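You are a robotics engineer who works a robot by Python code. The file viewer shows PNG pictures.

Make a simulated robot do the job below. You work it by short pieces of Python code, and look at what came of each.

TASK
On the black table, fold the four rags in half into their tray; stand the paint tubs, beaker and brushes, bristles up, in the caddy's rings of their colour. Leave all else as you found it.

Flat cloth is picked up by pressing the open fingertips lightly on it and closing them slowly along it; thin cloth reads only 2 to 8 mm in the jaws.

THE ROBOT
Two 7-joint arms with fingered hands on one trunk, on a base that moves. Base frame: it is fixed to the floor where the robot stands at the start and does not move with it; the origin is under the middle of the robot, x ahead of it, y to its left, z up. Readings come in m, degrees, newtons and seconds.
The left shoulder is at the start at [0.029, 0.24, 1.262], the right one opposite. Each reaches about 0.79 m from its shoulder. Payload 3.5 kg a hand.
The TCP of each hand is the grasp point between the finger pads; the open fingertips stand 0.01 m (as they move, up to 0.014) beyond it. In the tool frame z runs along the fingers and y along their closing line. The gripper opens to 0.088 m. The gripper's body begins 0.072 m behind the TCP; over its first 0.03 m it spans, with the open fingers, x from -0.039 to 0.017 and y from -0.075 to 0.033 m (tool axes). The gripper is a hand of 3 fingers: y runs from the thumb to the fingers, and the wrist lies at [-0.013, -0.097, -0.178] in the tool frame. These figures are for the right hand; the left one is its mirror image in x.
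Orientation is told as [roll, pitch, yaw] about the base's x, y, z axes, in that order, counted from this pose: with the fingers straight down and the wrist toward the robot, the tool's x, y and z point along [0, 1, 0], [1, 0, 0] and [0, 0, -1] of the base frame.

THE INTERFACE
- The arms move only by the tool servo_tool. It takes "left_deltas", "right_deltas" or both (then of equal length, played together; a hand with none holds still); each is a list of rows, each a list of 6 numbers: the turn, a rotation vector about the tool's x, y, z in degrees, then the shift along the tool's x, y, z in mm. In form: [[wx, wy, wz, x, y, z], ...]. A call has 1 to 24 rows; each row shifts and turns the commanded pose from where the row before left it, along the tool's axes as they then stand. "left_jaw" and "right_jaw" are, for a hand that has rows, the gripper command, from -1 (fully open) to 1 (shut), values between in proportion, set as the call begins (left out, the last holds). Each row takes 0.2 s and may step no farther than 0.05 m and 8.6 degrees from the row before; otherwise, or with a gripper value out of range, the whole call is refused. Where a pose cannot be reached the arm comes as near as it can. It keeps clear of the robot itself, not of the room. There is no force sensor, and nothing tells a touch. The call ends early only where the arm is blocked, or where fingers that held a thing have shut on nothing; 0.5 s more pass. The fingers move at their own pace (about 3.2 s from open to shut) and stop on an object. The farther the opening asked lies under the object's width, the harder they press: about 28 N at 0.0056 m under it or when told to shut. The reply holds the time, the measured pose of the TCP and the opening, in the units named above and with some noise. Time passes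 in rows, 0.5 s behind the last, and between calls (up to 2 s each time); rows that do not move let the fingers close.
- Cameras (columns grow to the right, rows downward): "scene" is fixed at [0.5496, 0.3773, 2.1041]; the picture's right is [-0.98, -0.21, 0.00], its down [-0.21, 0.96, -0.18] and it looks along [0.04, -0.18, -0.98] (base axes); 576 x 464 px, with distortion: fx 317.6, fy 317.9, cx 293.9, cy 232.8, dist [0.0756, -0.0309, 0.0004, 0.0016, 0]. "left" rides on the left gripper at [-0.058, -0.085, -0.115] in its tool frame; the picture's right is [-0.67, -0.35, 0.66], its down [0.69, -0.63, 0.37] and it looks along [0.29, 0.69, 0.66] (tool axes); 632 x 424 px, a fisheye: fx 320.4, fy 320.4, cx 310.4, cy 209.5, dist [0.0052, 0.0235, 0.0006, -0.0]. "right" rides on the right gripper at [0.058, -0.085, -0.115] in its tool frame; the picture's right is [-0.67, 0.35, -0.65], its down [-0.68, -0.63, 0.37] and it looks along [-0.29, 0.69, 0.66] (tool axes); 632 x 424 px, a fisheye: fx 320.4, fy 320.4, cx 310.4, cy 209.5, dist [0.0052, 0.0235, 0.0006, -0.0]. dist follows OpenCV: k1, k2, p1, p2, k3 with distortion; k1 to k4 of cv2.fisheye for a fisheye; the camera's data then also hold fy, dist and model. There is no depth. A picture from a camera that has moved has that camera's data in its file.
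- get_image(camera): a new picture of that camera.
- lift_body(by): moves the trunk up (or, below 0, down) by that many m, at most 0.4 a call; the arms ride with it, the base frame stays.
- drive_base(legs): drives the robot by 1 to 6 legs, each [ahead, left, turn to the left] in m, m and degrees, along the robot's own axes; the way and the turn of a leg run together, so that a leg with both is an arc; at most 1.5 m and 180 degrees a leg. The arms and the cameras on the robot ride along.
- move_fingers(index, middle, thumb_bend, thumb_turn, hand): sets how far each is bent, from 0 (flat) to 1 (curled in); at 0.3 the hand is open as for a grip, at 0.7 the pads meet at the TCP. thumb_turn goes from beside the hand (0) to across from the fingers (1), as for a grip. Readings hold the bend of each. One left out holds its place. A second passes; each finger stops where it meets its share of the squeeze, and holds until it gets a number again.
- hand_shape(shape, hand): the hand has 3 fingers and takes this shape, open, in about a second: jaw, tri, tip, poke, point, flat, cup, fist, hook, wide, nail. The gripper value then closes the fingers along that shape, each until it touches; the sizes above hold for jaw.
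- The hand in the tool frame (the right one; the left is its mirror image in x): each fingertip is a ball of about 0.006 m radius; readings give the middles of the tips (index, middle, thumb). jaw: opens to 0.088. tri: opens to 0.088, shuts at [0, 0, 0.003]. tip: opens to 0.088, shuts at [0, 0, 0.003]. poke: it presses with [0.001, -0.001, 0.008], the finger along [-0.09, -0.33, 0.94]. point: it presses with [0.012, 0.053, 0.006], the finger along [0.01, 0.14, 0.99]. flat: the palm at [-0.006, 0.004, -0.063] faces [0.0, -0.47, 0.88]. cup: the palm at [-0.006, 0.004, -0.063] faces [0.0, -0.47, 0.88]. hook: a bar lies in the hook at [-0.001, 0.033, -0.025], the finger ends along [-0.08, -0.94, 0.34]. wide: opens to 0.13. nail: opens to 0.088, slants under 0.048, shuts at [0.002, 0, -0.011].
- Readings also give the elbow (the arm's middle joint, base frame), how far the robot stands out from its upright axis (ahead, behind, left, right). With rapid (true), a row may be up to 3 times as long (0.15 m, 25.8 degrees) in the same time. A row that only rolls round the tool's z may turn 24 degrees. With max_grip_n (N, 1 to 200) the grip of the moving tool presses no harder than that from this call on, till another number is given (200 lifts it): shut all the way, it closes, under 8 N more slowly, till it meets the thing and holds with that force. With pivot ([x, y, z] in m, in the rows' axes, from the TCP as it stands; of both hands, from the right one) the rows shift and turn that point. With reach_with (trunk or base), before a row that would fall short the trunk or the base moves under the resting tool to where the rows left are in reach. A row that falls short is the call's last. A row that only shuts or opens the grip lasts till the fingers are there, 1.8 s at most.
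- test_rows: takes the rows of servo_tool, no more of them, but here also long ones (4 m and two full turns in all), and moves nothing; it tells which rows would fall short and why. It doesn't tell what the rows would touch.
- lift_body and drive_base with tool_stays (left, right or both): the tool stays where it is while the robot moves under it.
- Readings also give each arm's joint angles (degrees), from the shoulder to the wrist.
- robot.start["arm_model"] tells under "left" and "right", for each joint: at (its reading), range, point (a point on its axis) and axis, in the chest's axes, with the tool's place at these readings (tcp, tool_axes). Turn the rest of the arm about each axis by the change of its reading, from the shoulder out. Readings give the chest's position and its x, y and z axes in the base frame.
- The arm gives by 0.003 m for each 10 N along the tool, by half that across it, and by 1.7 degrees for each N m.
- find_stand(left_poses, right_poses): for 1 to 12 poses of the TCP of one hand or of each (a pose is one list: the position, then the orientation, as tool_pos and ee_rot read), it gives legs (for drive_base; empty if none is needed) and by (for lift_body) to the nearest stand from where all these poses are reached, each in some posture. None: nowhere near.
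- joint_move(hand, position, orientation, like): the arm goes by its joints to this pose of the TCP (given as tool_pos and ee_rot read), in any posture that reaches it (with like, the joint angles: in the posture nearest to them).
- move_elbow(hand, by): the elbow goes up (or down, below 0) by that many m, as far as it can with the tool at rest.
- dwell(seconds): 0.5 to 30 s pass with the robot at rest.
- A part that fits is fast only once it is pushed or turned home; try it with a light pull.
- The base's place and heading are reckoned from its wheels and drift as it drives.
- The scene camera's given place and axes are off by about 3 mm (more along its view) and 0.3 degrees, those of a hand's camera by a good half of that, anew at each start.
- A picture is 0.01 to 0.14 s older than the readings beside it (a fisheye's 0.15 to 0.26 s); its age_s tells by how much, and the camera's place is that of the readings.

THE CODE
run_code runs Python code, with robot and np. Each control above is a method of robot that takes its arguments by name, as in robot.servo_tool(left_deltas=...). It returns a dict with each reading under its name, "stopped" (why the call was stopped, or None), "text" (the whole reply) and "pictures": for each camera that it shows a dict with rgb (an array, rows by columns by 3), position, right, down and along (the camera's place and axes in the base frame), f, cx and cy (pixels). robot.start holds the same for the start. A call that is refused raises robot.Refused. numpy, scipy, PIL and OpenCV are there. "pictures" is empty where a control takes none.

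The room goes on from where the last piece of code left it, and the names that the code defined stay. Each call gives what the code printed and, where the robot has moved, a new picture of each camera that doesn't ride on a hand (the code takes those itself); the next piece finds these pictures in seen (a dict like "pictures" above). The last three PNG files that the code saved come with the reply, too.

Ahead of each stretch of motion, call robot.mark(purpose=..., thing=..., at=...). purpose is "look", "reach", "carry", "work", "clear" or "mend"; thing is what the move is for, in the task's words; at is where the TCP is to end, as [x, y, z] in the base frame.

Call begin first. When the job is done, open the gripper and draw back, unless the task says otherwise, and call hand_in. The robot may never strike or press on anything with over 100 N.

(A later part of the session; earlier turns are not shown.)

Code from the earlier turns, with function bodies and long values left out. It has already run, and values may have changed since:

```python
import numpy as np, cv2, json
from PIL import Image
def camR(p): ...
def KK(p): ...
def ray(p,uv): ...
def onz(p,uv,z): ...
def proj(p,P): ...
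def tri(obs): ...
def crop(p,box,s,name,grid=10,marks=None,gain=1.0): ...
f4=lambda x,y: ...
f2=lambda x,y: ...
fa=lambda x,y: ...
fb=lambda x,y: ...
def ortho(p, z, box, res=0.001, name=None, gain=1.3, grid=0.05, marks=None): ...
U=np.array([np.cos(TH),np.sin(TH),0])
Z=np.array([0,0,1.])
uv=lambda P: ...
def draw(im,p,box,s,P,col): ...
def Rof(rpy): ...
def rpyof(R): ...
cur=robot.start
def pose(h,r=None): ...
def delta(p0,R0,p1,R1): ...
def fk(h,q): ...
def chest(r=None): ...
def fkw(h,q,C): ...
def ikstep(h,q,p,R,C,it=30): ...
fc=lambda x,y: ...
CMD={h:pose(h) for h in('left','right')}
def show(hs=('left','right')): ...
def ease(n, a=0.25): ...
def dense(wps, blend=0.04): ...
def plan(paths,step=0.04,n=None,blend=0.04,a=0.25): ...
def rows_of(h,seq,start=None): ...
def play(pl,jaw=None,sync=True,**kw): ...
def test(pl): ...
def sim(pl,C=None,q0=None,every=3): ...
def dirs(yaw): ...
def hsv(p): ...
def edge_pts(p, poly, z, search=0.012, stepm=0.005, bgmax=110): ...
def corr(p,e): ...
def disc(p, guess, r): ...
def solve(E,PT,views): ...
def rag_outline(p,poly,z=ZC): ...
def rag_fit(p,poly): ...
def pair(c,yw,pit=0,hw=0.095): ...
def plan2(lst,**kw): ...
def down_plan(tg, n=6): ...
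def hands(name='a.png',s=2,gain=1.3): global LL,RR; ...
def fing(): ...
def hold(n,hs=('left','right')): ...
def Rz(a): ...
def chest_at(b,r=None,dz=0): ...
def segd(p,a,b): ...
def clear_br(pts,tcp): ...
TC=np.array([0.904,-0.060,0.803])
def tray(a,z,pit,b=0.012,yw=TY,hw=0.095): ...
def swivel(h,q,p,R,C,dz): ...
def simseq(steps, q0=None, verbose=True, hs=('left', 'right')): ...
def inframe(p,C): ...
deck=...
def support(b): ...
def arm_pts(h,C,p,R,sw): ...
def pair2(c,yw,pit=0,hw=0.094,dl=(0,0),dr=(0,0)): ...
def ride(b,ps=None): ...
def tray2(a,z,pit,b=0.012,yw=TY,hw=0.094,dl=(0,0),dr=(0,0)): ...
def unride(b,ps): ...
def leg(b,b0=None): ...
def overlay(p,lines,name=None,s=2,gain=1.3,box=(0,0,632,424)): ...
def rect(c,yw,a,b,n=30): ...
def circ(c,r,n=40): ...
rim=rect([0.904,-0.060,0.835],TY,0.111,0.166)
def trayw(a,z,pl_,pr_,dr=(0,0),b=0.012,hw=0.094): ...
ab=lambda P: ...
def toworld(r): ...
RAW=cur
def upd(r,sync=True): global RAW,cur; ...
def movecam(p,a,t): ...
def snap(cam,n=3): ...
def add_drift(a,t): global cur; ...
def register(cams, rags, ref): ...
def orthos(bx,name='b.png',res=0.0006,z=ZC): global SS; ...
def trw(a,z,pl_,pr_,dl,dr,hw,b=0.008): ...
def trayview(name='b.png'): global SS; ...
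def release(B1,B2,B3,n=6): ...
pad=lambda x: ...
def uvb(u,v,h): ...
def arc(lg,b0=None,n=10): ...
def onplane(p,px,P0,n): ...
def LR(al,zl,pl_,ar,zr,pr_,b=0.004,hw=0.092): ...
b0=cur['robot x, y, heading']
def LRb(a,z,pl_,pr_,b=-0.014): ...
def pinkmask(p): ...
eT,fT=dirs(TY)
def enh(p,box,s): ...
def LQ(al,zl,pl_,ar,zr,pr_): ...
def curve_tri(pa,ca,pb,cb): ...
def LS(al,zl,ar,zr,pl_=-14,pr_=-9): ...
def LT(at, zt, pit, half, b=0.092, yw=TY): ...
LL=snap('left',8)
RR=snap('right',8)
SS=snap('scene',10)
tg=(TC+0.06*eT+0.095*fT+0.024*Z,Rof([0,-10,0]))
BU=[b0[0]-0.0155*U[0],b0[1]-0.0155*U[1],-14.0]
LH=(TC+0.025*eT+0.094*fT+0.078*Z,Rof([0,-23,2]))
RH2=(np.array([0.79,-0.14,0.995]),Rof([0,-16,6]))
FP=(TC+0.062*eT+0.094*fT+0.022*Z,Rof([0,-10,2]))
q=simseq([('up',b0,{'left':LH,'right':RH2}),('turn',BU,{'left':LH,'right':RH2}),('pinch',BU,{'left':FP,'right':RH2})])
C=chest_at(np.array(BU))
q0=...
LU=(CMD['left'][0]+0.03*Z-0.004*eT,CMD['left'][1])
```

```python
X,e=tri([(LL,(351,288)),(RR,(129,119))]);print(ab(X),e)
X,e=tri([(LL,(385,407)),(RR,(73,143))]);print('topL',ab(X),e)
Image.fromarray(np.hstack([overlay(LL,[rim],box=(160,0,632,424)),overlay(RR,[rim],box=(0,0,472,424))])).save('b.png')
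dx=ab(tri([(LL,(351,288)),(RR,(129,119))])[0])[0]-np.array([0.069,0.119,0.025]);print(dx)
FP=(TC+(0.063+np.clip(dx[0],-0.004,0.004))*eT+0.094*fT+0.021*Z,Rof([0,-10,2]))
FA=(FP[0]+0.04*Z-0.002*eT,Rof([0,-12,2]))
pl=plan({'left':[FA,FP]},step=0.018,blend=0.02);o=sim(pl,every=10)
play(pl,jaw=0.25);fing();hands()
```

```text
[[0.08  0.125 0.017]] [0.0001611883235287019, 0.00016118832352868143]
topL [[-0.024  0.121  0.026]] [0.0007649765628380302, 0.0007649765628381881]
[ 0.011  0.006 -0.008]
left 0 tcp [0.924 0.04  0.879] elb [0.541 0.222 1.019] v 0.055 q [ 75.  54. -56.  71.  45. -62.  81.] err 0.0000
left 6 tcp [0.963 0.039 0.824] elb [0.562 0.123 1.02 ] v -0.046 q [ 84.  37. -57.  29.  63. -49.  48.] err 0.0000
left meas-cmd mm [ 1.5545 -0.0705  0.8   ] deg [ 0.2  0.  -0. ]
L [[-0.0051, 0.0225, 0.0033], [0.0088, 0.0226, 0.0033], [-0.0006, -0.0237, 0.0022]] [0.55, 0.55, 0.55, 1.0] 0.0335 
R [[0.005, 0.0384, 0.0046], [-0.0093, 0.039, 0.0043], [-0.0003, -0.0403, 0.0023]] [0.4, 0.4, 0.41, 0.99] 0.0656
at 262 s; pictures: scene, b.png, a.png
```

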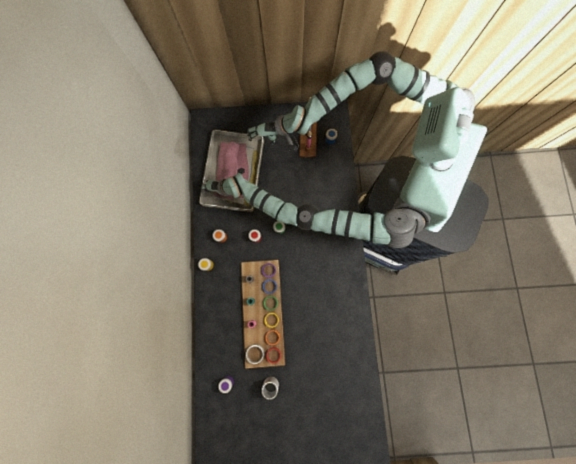

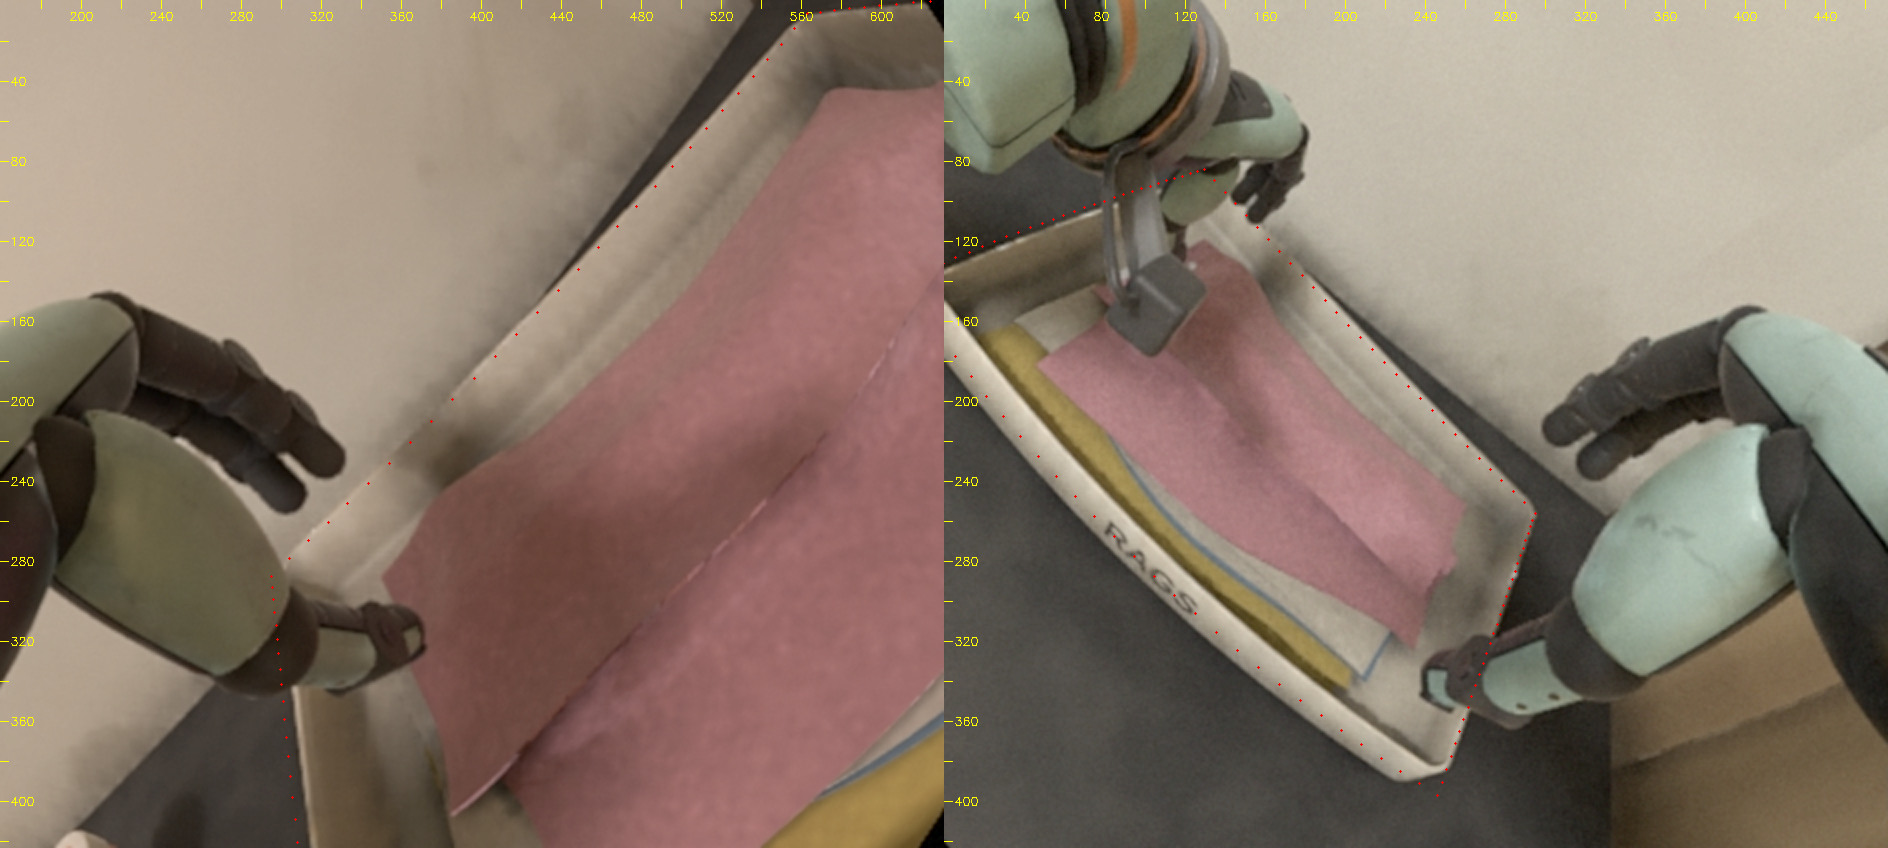

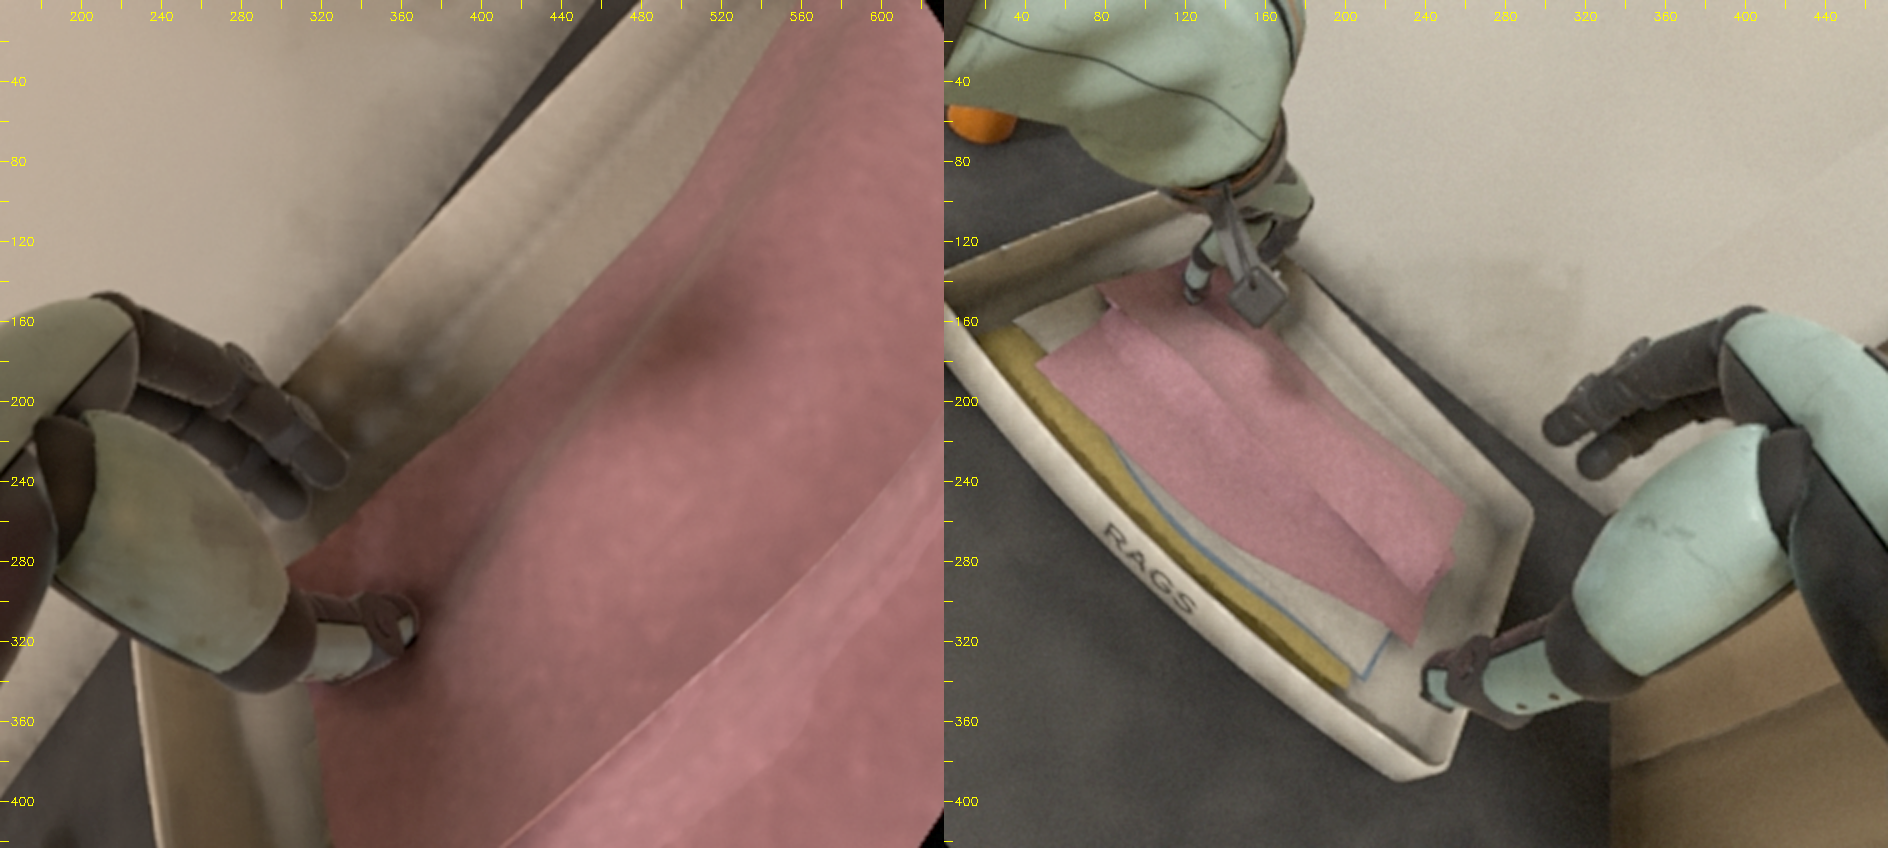

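```python
b1=cur['robot x, y, heading'];BV=[b1[0]-0.002*U[0],b1[1]-0.002*U[1],-27.0]
print([round(support(b),3) for b in arc(leg(BV))],leg(BV))
LH=(CMD['left'][0]+0.022*Z-0.003*eT,Rof([0,-13,2]))
def LF(af,zf,pit,half,b=0.096,yw=2):
    R=Rof([0,pit,yw]);return (TC+af*eT+b*fT+zf*Z-R@np.array([0,half,0.003]),R)
FP=LF(0.091,0.0075,6,0.022);print(ab(FP[0]),ab(FP[0]+FP[1]@np.array([0,-0.0237,0.002])))
RH=CMD['right']
q=simseq([('up',b1,{'left':LH,'right':RH}),('turn',BV,{'left':LH,'right':RH}),('pinch',BV,{'left':FP,'right':RH}),('back',BV,{'left':(TC+0.02*eT+0.1*fT+0.05*Z,Rof([0,8,2])),'right':RH})])
```

```text
[np.float64(0.311), np.float64(0.311), np.float64(0.311), np.float64(0.311), np.float64(0.311), np.float64(0.311), np.float64(0.311), np.float64(0.31), np.float64(0.31), np.float64(0.309)] [-0.0016, -0.0012, -13.44]
[[0.069 0.097 0.013]] [[0.046 0.098 0.013]]
up l elb [0.559 0.152 1.022] wr [0.826 0.047 0.997] q [ 82.  42. -57.  41.  58. -53.  57.] brush 0.270 err 0.000 minz 1.019 minv -0.043
up r elb [ 0.435 -0.344  1.209] wr [ 0.65  -0.166  1.14 ] q [ 130.   21. -110.   65.   90.  -45.   82.] brush 0.113 err 0.000 minz 1.209 minv -0.455
turn l elb [0.579 0.191 1.031] wr [0.826 0.047 0.997] q [ 67.  69. -53.  65.  59. -56.  71.] brush 0.270 err 0.000 minz 1.020 minv -0.010
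turn r elb [ 0.388 -0.282  1.135] wr [ 0.65  -0.166  1.14 ] q [125.  -8. -95.  25. 105. -48.  49.] brush 0.113 err 0.000 minz 1.135 minv -0.450
pinch l elb [0.604 0.093 1.032] wr [0.887 0.052 1.003] q [ 79.  52. -51.  24.  84. -65.  37.] brush 0.267 err 0.000 minz 1.029 minv -0.087
pinch r elb [ 0.388 -0.282  1.135] wr [ 0.65  -0.166  1.14 ] q [125.  -8. -95.  25. 105. -48.  49.] brush 0.113 err 0.000 minz 1.135 minv -0.383
back l elb [0.587 0.179 1.047] wr [0.844 0.051 1.043] q [ 72.  68. -51.  59.  88. -78.  60.] brush 0.281 err 0.000 minz 1.032 minv -0.067
back r elb [ 0.388 -0.282  1.135] wr [ 0.65  -0.166  1.14 ] q [125.  -8. -95.  25. 105. -48.  49.] brush 0.113 err 0.000 minz 1.135 minv -0.383
at 262 s; pictures: none, as the robot has not moved
```

```python
RH=(np.array([0.765,-0.145,1.0]),Rof([0,-17,8]))
play(plan({'left':[LH],'right':[RH]},n=3))
upd(robot.drive_base(legs=[leg(BV)],tool_stays='both'));show()
FA=(FP[0]+0.022*Z+0.0*eT,Rof([0,2,2]))
pl=plan({'left':[FA,FP]},step=0.016,blend=0.01);o=sim(pl,every=10)
hands('b.png');Image.fromarray(np.hstack([overlay(LL,[rim],box=(160,0,632,424)),overlay(RR,[rim],box=(0,0,472,424))])).save('b.png')
```

```text
left meas-cmd mm [ 1.9449 -2.0299  0.4   ] deg [-0.2 -0.1 -0. ]
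right meas-cmd mm [-0.3 -0.7  0.6] deg [-0.2  0.2 -0. ]
left [0.9608, 0.0362, 0.846] [-0.0, -13.0, 1.94] gap 0.0336 elb [0.571, 0.183, 1.03] q [71.6, 61.8, -55.5, 59.4, 58.9, -56.1, 68.1]
right [0.7651, -0.1472, 1.0005] [-0.2, -16.9, 7.84] gap 0.0656 elb [0.391, -0.346, 1.199] q [130.0, 10.9, -104.4, 58.1, 92.3, -42.5, 73.5]
t 265.6 base [0.1063, -0.0959, np.float64(-23.46)] chest [0.1461, -0.1102, 1.0777] pitch 13.4 [-0.16, 0.295] [0.78, 0.26, 0.51, 0.3]
left 0 tcp [0.961 0.037 0.845] elb [0.577 0.181 1.028] v 0.005 q [ 72.  61. -56.  58.  60. -57.  67.] err 0.0002
left 8 tcp [0.965 0.042 0.816] elb [0.595 0.058 1.043] v -0.118 q [ 86.  41. -54.   8.  86. -61.  28.] err 0.0076
at 266 s; pictures: scene, b.png
```

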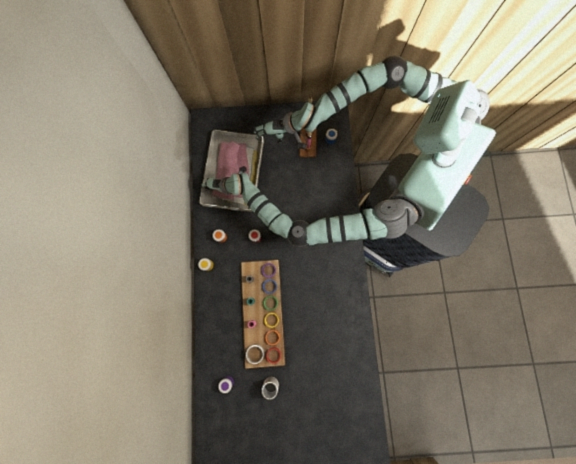

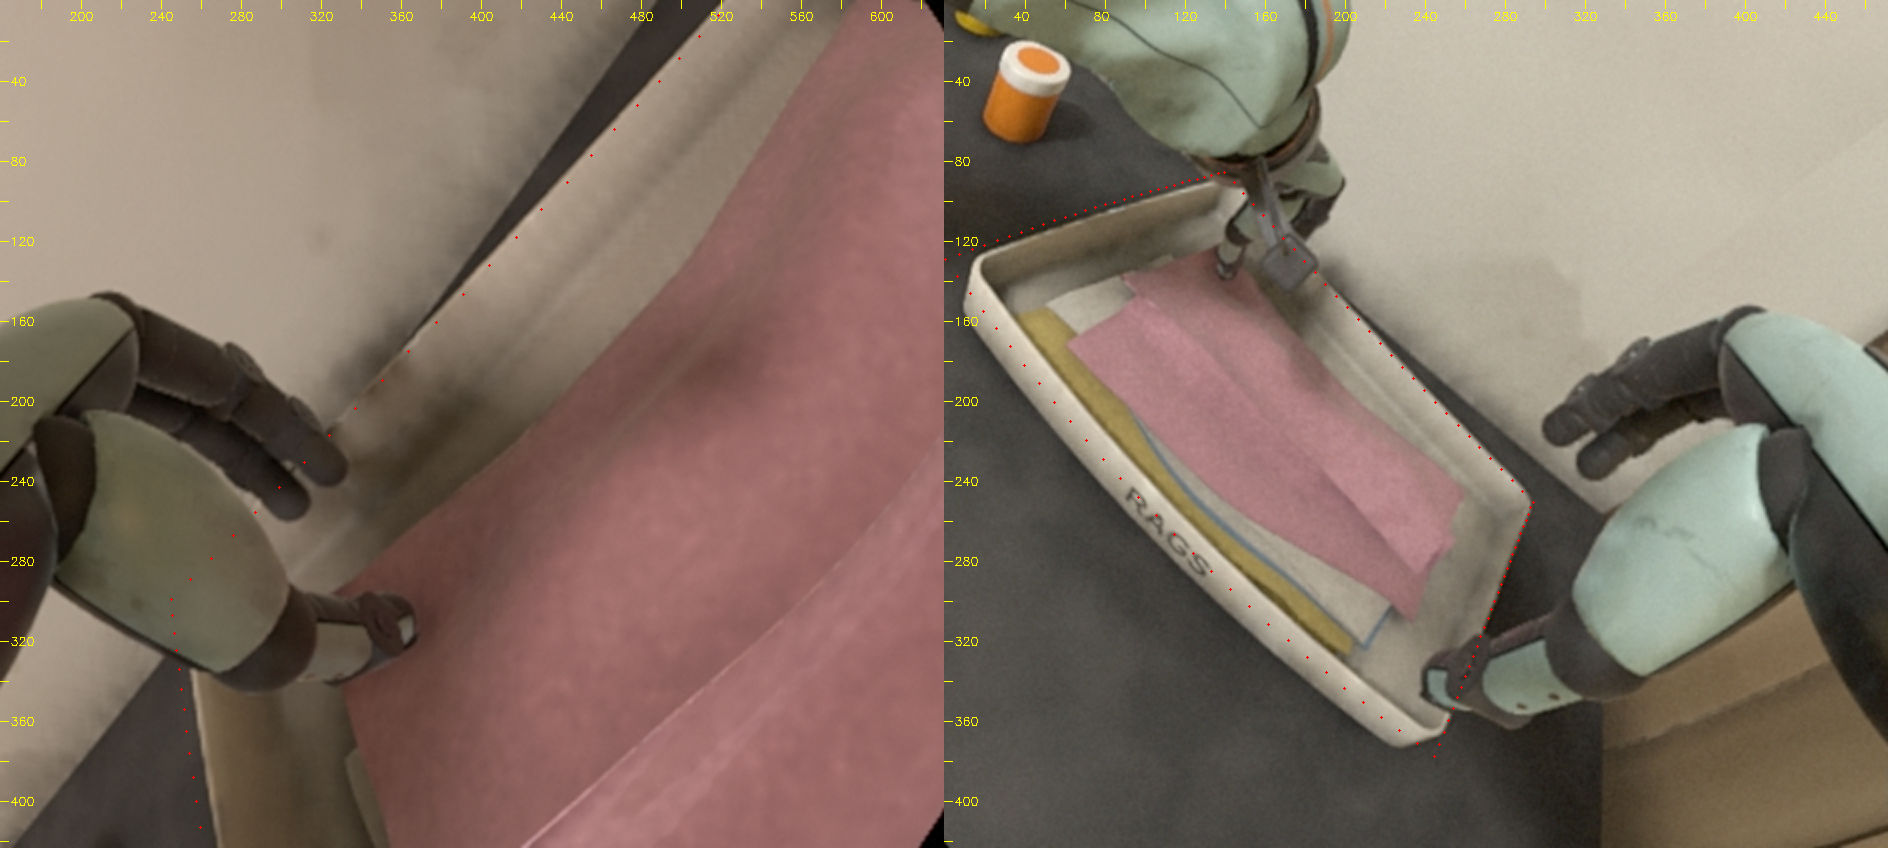

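```python
print(RAW['text'][:900])
for p_ in (0,1,2,3,4):
    FP=LF(0.089,0.0075,p_,0.022,yw=-4);FA=(FP[0]+0.022*Z,Rof([0,p_-4,-2]))
    pl=plan({'left':[FA,FP]},step=0.016,blend=0.01);o=sim(pl,every=0);print(p_,o['left'][-1][0].round(0),np.linalg.norm(o['left'][-1][1][5]-o['left'][-1][1][1]),ab(FP[0]+FP[1]@np.array([0,-0.0237,0.002])))
X,e=tri([(LL,(327,296)),(RR,(133,125))]);print(ab(X),e)
```

```text
t: 265.6
left_tool_pos: [0.9527, 0.0235, 0.846]
left_ee_rot: [0.0, -13.0, 1.2]
left_finger_gap: 0.0336
left_shape: jaw
left_bend: [0.55, 0.55, 0.55, 1.0]
left_fingertips: [[-0.0051, 0.0225, 0.0033], [0.0088, 0.0226, 0.0033], [-0.0006, -0.0237, 0.0022]]
left_joint angles: [71.6, 61.8, -55.5, 59.4, 58.9, -56.1, 68.1]
left_elbow: [0.565, 0.175, 1.03]
right_tool_pos: [0.7546, -0.1574, 1.0005]
right_ee_rot: [-0.2, -16.9, 7.1]
right_finger_gap: 0.0656
right_shape: jaw
right_bend: [0.4, 0.4, 0.41, 0.99]
right_fingertips: [[0.005, 0.0384, 0.0046], [-0.0093, 0.039, 0.0043], [-0.0003, -0.0403, 0.0023]]
right_joint angles: [130.0, 10.9, -104.4, 58.1, 92.3, -42.5, 73.5]
right_elbow: [0.378, -0.351, 1.199]
trunk travel left (down, up): [-0.16, 0.295]
robot x, y, heading: [0.0965, -0.0975, -24.2]
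stands out: [0.78, 0.26, 0.51, 0.3]
chest position: [0.1361, -0.1124, 1.0777]
chest axes: [[0.8886, -0.396
0 [ 77.  52. -53.  33.  81. -58.  35.] 0.5790923822194334 [[0.044 0.103 0.008]]
1 [ 78.  50. -53.  30.  82. -58.  33.] 0.5818434126242076 [[0.044 0.103 0.009]]
2 [ 79.  49. -52.  26.  83. -59.  31.] 0.5846118490129316 [[0.044 0.103 0.01 ]]
3 [ 81.  47. -52.  22.  84. -60.  27.] 0.5873645977302749 [[0.044 0.103 0.011]]
4 [ 84.  43. -51.  11.  86. -59.  20.] 0.5898175341607054 [[0.044 0.103 0.012]]
[[ 0.151  0.157 -0.057]] [0.0009977498926935638, 0.0009977498926937137]
at 266 s; pictures: none, as the robot has not moved
```

```python
print(RAW['text'][900:])
FP=LF(0.089,0.008,2.5,0.022,yw=-3);FA=(FP[0]+0.022*Z,Rof([0,-1,-2]))
pl=plan({'left':[FA,FP]},step=0.016,blend=0.01)
play(pl);fing();hands()
```

```text
, -0.2314], [0.4066, 0.9136, -0.0019], [0.2121, -0.0924, 0.9729]]
cut short: leg 1
left meas-cmd mm [ 1.104  -0.2719  3.3432] deg [ 0.   0.3 -0.1]
L [[-0.0051, 0.0225, 0.0033], [0.0088, 0.0226, 0.0033], [0.0002, -0.0232, 0.0013]] [0.55, 0.55, 0.54, 1.0] 0.0338 
R [[0.005, 0.0384, 0.0046], [-0.0093, 0.039, 0.0043], [-0.0003, -0.0403, 0.0023]] [0.4, 0.4, 0.41, 0.99] 0.0656
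at 268 s; pictures: scene, a.png
```

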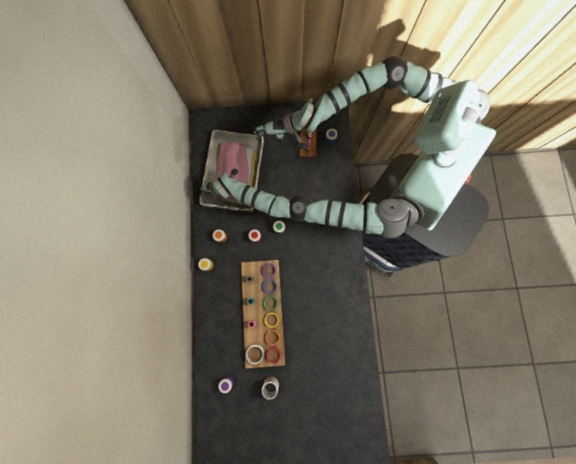

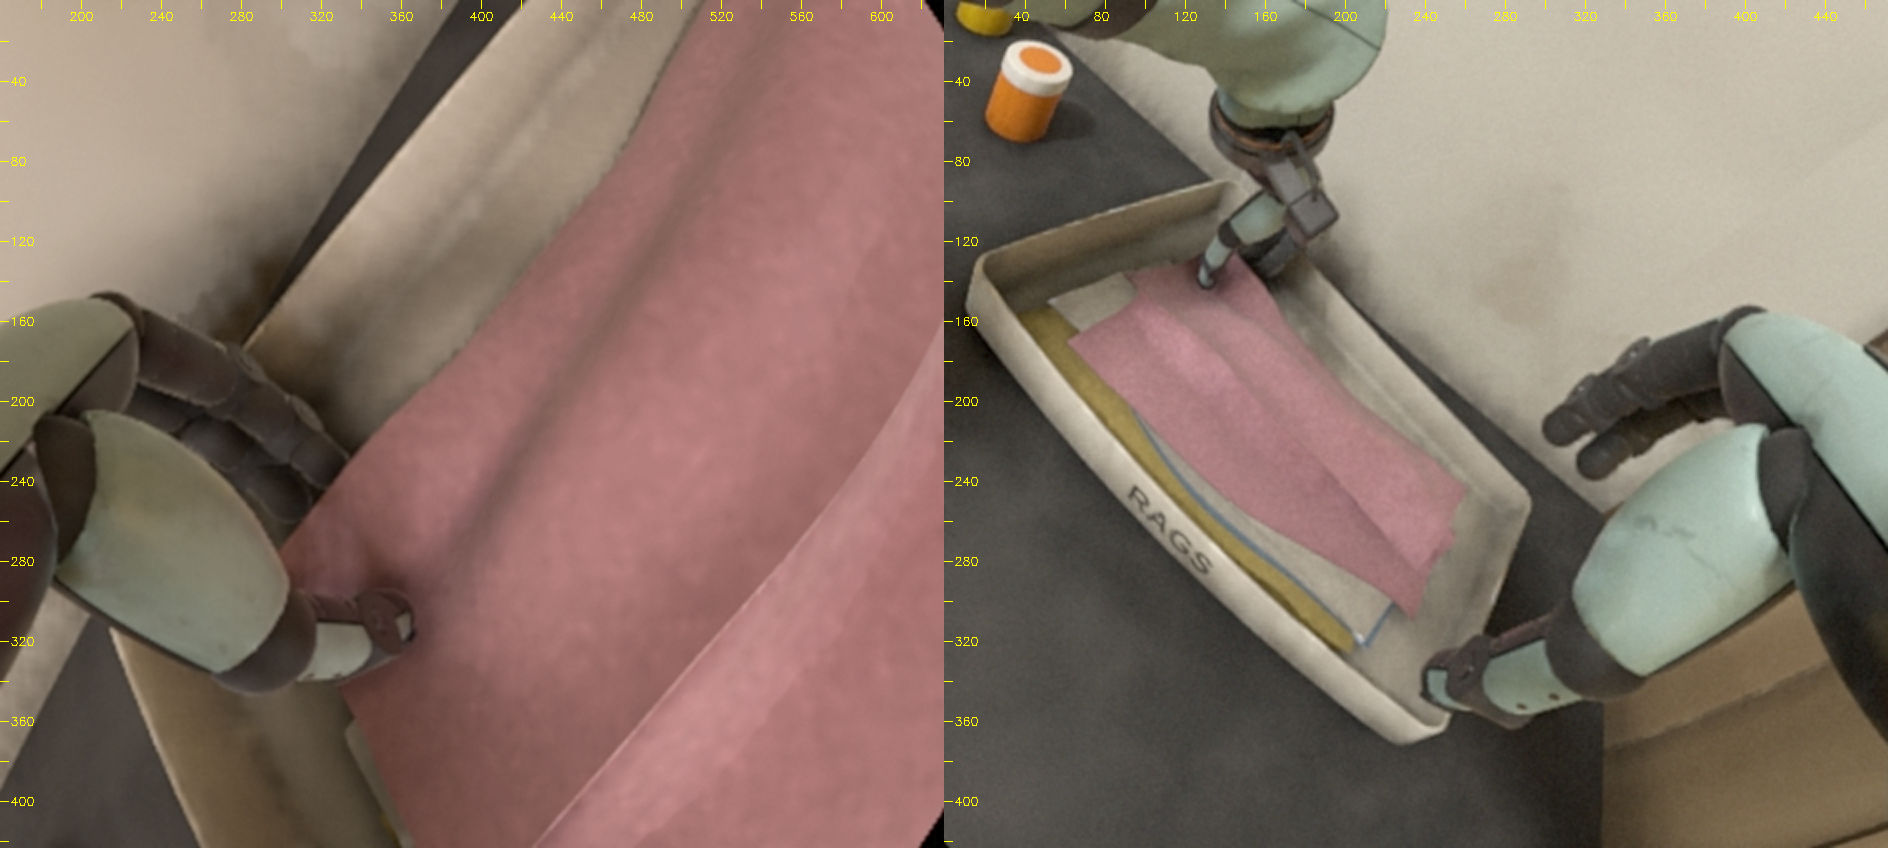

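```python
F1=(FP[0]-0.017*dirs(-3)[0]+0.004*Z,FP[1])
F=dense([CMD['left'],F1])[0]
play({'left':[F(t) for t in np.r_[np.linspace(0,1,7)[1:],1,1]]},jaw=1,max_grip_n=17);fing()
F2=(TC+0.044*eT+0.101*fT+0.04*Z,Rof([0,4,0]))
play(plan({'left':[F2]},step=0.012));fing();hands()
```

```text
left meas-cmd mm [ 0.7807 -0.1616  2.0432] deg [ 0.1 -0.  -0.1]
L [[-0.0055, 0.005, 0.0041], [0.0097, 0.0028, 0.0036], [0.0001, -0.0095, 0.0026]] [0.66, 0.7, 0.69, 1.0] 0.0 
R [[0.005, 0.0384, 0.0046], [-0.0093, 0.039, 0.0043], [-0.0003, -0.0403, 0.0023]] [0.4, 0.4, 0.41, 0.99] 0.0656
left meas-cmd mm [ 0.6418  0.4966 -0.6   ] deg [-0.2  0.1  0.2]
L [[-0.0069, 0.0041, 0.0043], [0.0089, 0.0035, 0.0032], [-0.0009, -0.0076, 0.0024]] [0.67, 0.7, 0.7, 1.0] 0.0 
R [[0.005, 0.0384, 0.0046], [-0.0093, 0.039, 0.0043], [-0.0003, -0.0403, 0.0023]] [0.4, 0.4, 0.41, 0.99] 0.0656
at 271 s; pictures: scene, a.png
```

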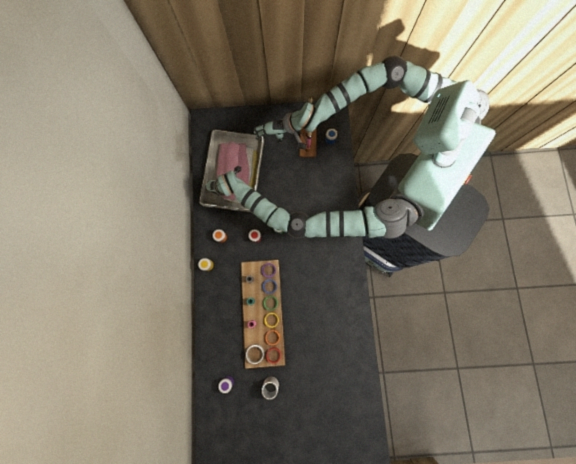

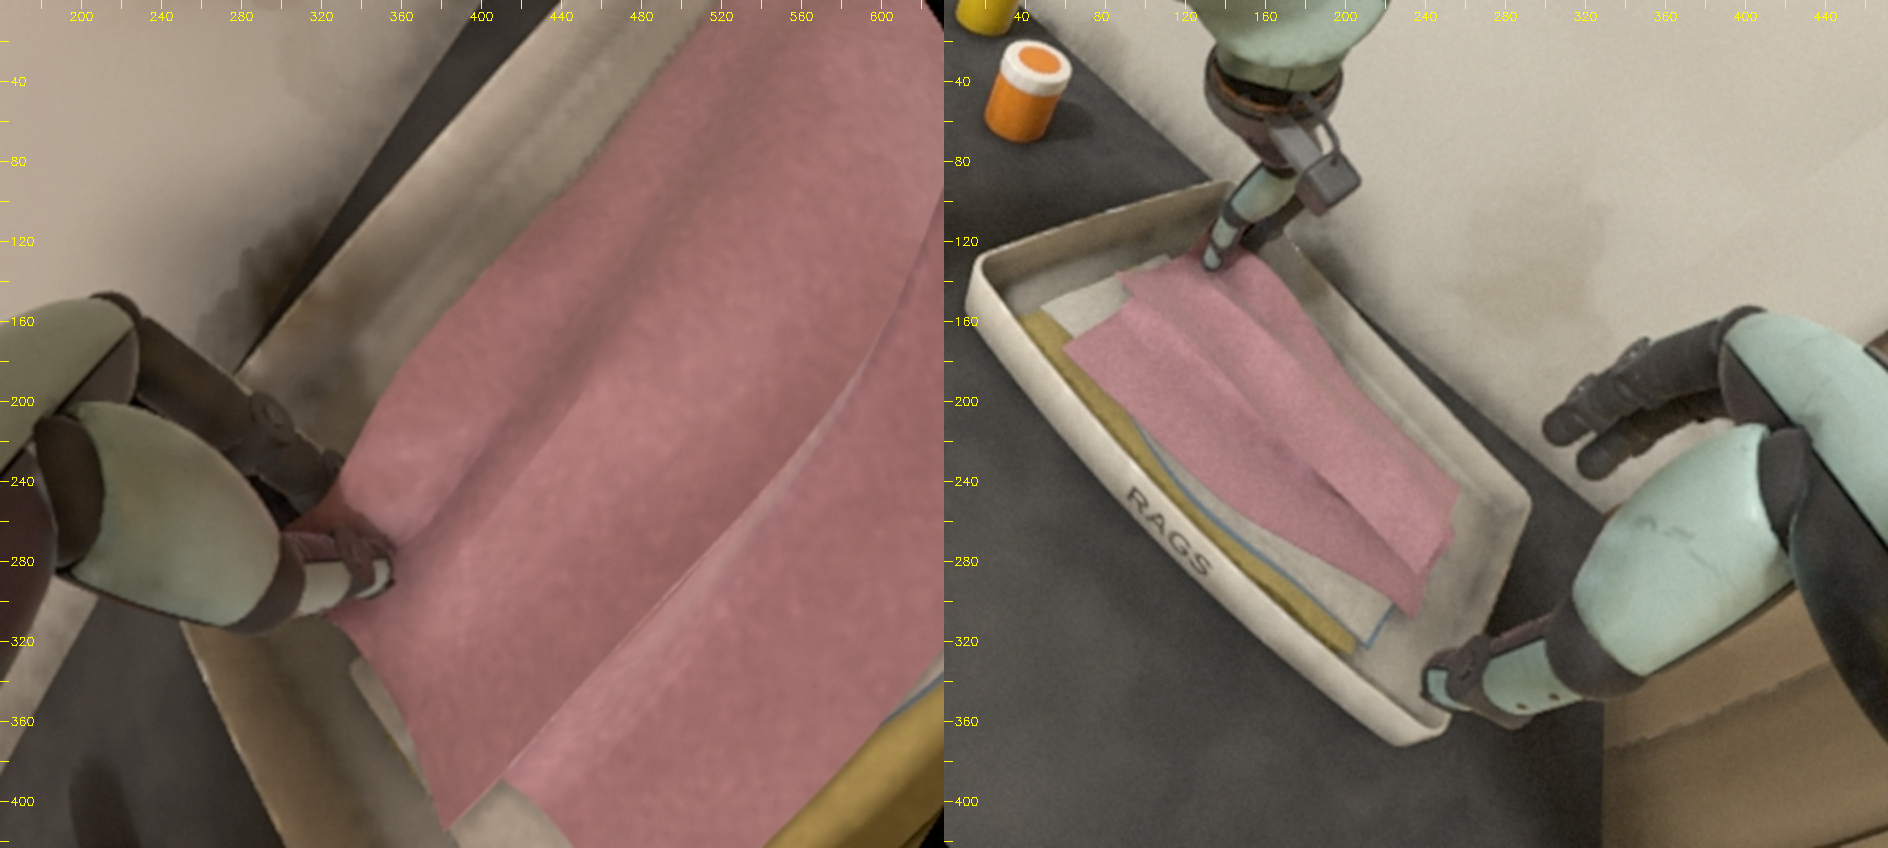

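```python
F3=(TC+0.03*eT+0.099*fT+0.056*Z,Rof([0,7,0]))
F4=(TC+0.01*eT+0.097*fT+0.054*Z,Rof([0,10,0]))
pl=plan({'left':[F3,F4]},step=0.009,blend=0.008);sim(pl,every=10)
play(pl);hands();trayview()
```

```text
left 0 tcp [0.937 0.044 0.846] elb [0.586 0.158 1.038] v -0.019 q [ 77.  58. -51.  47.  82. -72.  51.] err 0.0001
left 5 tcp [0.906 0.037 0.857] elb [0.583 0.174 1.045] v -0.003 q [ 76.  61. -51.  55.  89. -82.  57.] err 0.0001
left meas-cmd mm [-0.0885  0.1105 -0.5   ] deg [-0.2  0.2  0.1]
at 273 s; pictures: scene, a.png, b.png
```

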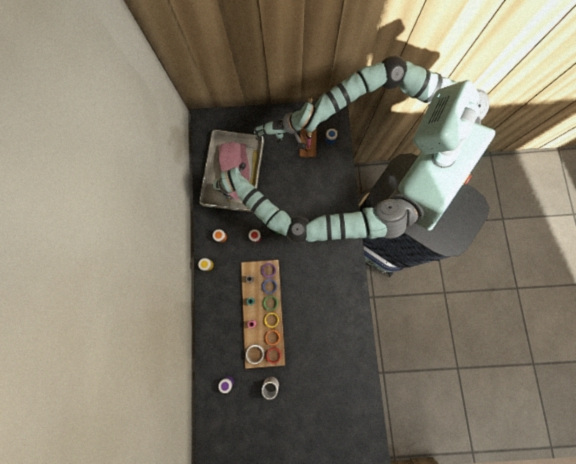

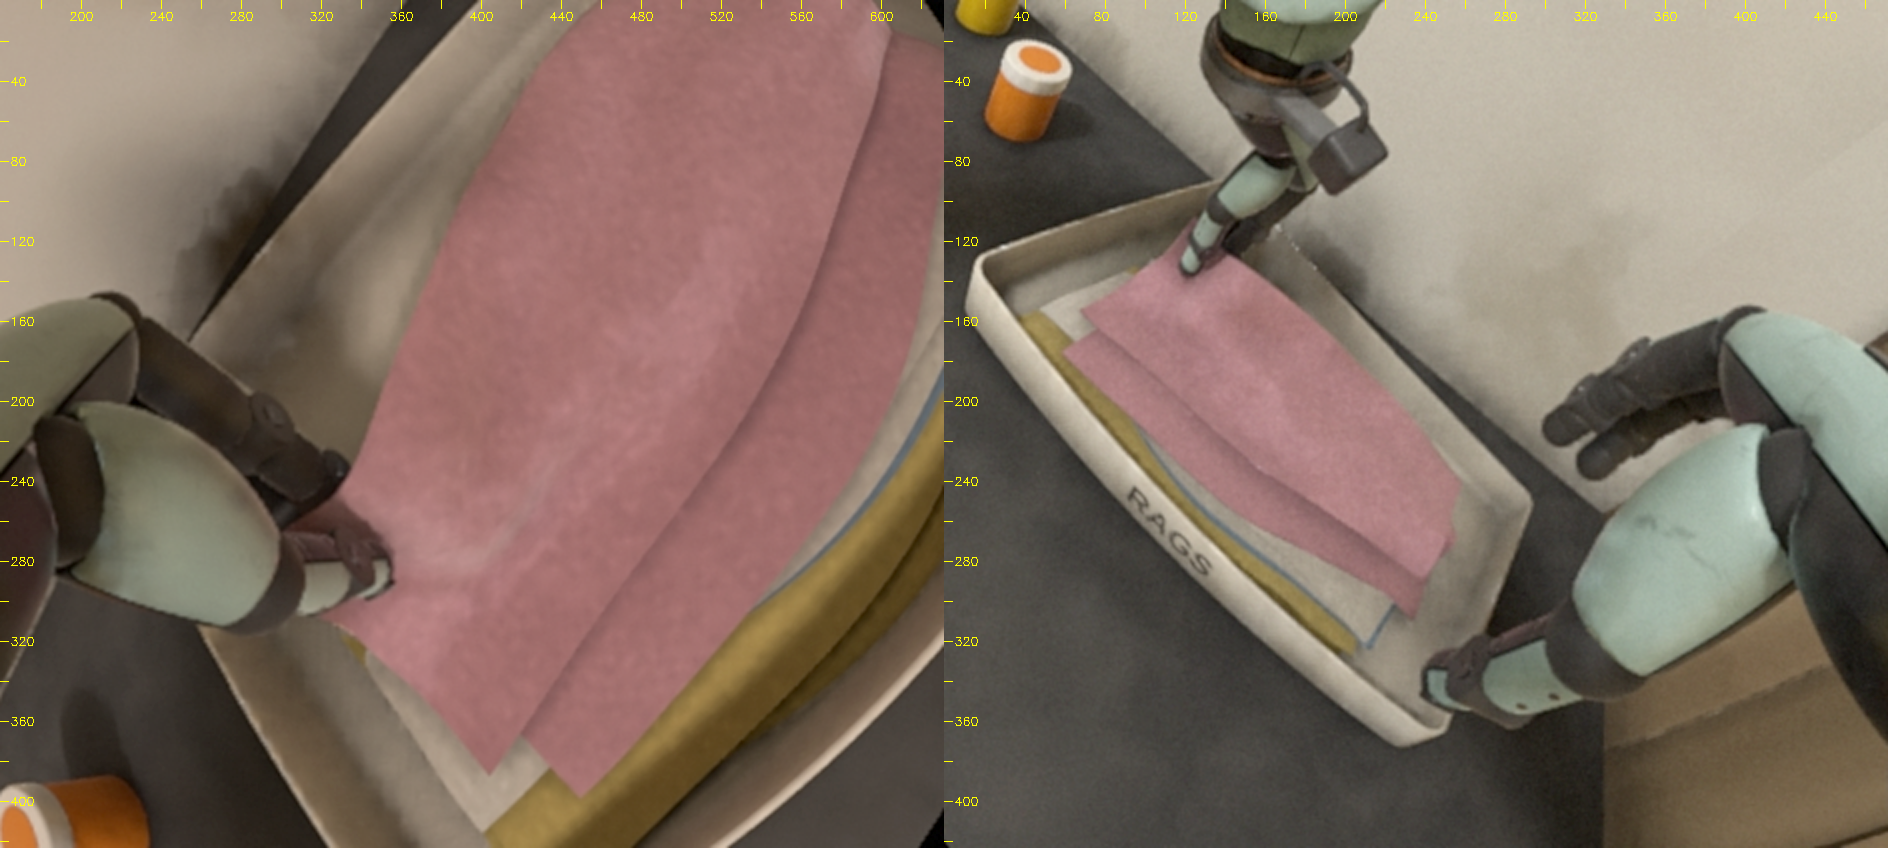

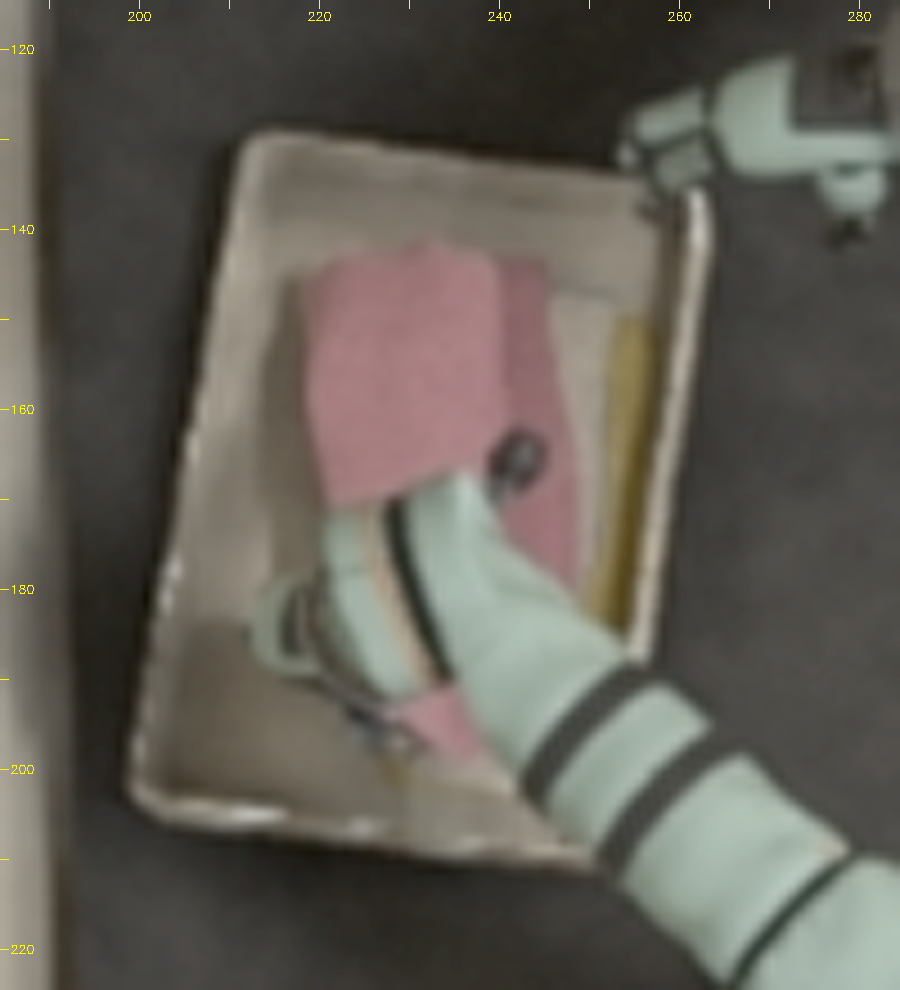

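```python
for nm,obs in dict(topL=[(LL,(404,386)),(RR,(68,154))],botL=[(LL,(449,398)),(RR,(58,175))],topR=[(LL,(605,16)),(RR,(238,290))]).items():
    X,e=tri(obs);print(nm,ab(X),np.round(e,4))
for nm,px,z in [('top mid',(240.5,162),0.025),('bot mid',(247.5,165),0.012),('fold',(219,160),0.035),('botR',(245,143.5),0.012),('topR',(239.8,144),0.02)]:
    print(nm,ab(np.array(onz(SS,px,0.803+z)).reshape(-1,3)[0]))
```

```text
topL [[-0.054  0.117  0.018]] [0.0001 0.0001]
botL [[-0.074  0.105  0.008]] [0.0001 0.0001]
topR [[-0.004 -0.126  0.01 ]] [0.0005 0.0005]
top mid [[-0.029 -0.039  0.025]]
bot mid [[-0.058 -0.035  0.012]]
fold [[ 0.059 -0.032  0.035]]
botR [[-0.033 -0.13   0.012]]
topR [[-0.013 -0.121  0.02 ]]
at 273 s; pictures: none, as the robot has not moved
```

```python
F5=(TC+0.007*eT+0.096*fT+0.046*Z,Rof([0,12,0]))
F6=(TC+0.024*eT+0.096*fT+0.05*Z,Rof([0,9,0]))
F7=(TC+0.022*eT+0.1*fT+0.105*Z,Rof([0,0,2]))
play(plan({'left':[F5]},n=2))
robot.mark(purpose='clear',thing='pink rag',at=[float(x) for x in F7[0]])
F=dense([F5,F6])[0];sv=dict(CMD);CMD['left']=F6
F8=(np.array([0.86,0.09,0.945]),Rof([0,-10,5]))
p2=plan({'left':[F7,F8]},step=0.03,blend=0.03);CMD.update(sv)
pl={'left':[F(t) for t in np.linspace(0,1,7)[1:]**1.3]+p2['left']};sim(pl,every=5)
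play(pl,jaw=-0.3);hands();trayview()
```

```text
left meas-cmd mm [-0.0784  0.0478 -0.    ] deg [-0.1 -0.1  0.1]
left 0 tcp [0.905 0.036 0.849] elb [0.584 0.167 1.041] v -0.01 q [ 76.  60. -51.  52.  89. -83.  56.] err 0.0000
left 5 tcp [0.92  0.038 0.853] elb [0.586 0.159 1.042] v -0.018 q [ 77.  58. -51.  49.  87. -79.  53.] err 0.0001
left 10 tcp [0.869 0.082 0.939] elb [0.531 0.274 1.089] v 0.108 q [ 68.  84. -49.  91.  76. -77.  81.] err 0.0000
left 11 tcp [0.86  0.09  0.945] elb [0.521 0.285 1.096] v 0.121 q [ 66.  87. -48.  95.  75. -76.  84.] err 0.0000
left meas-cmd mm [ 0.4 -0.4 -0.6] deg [-0.2  0.4  0. ]
at 278 s; pictures: scene, a.png, b.png
```

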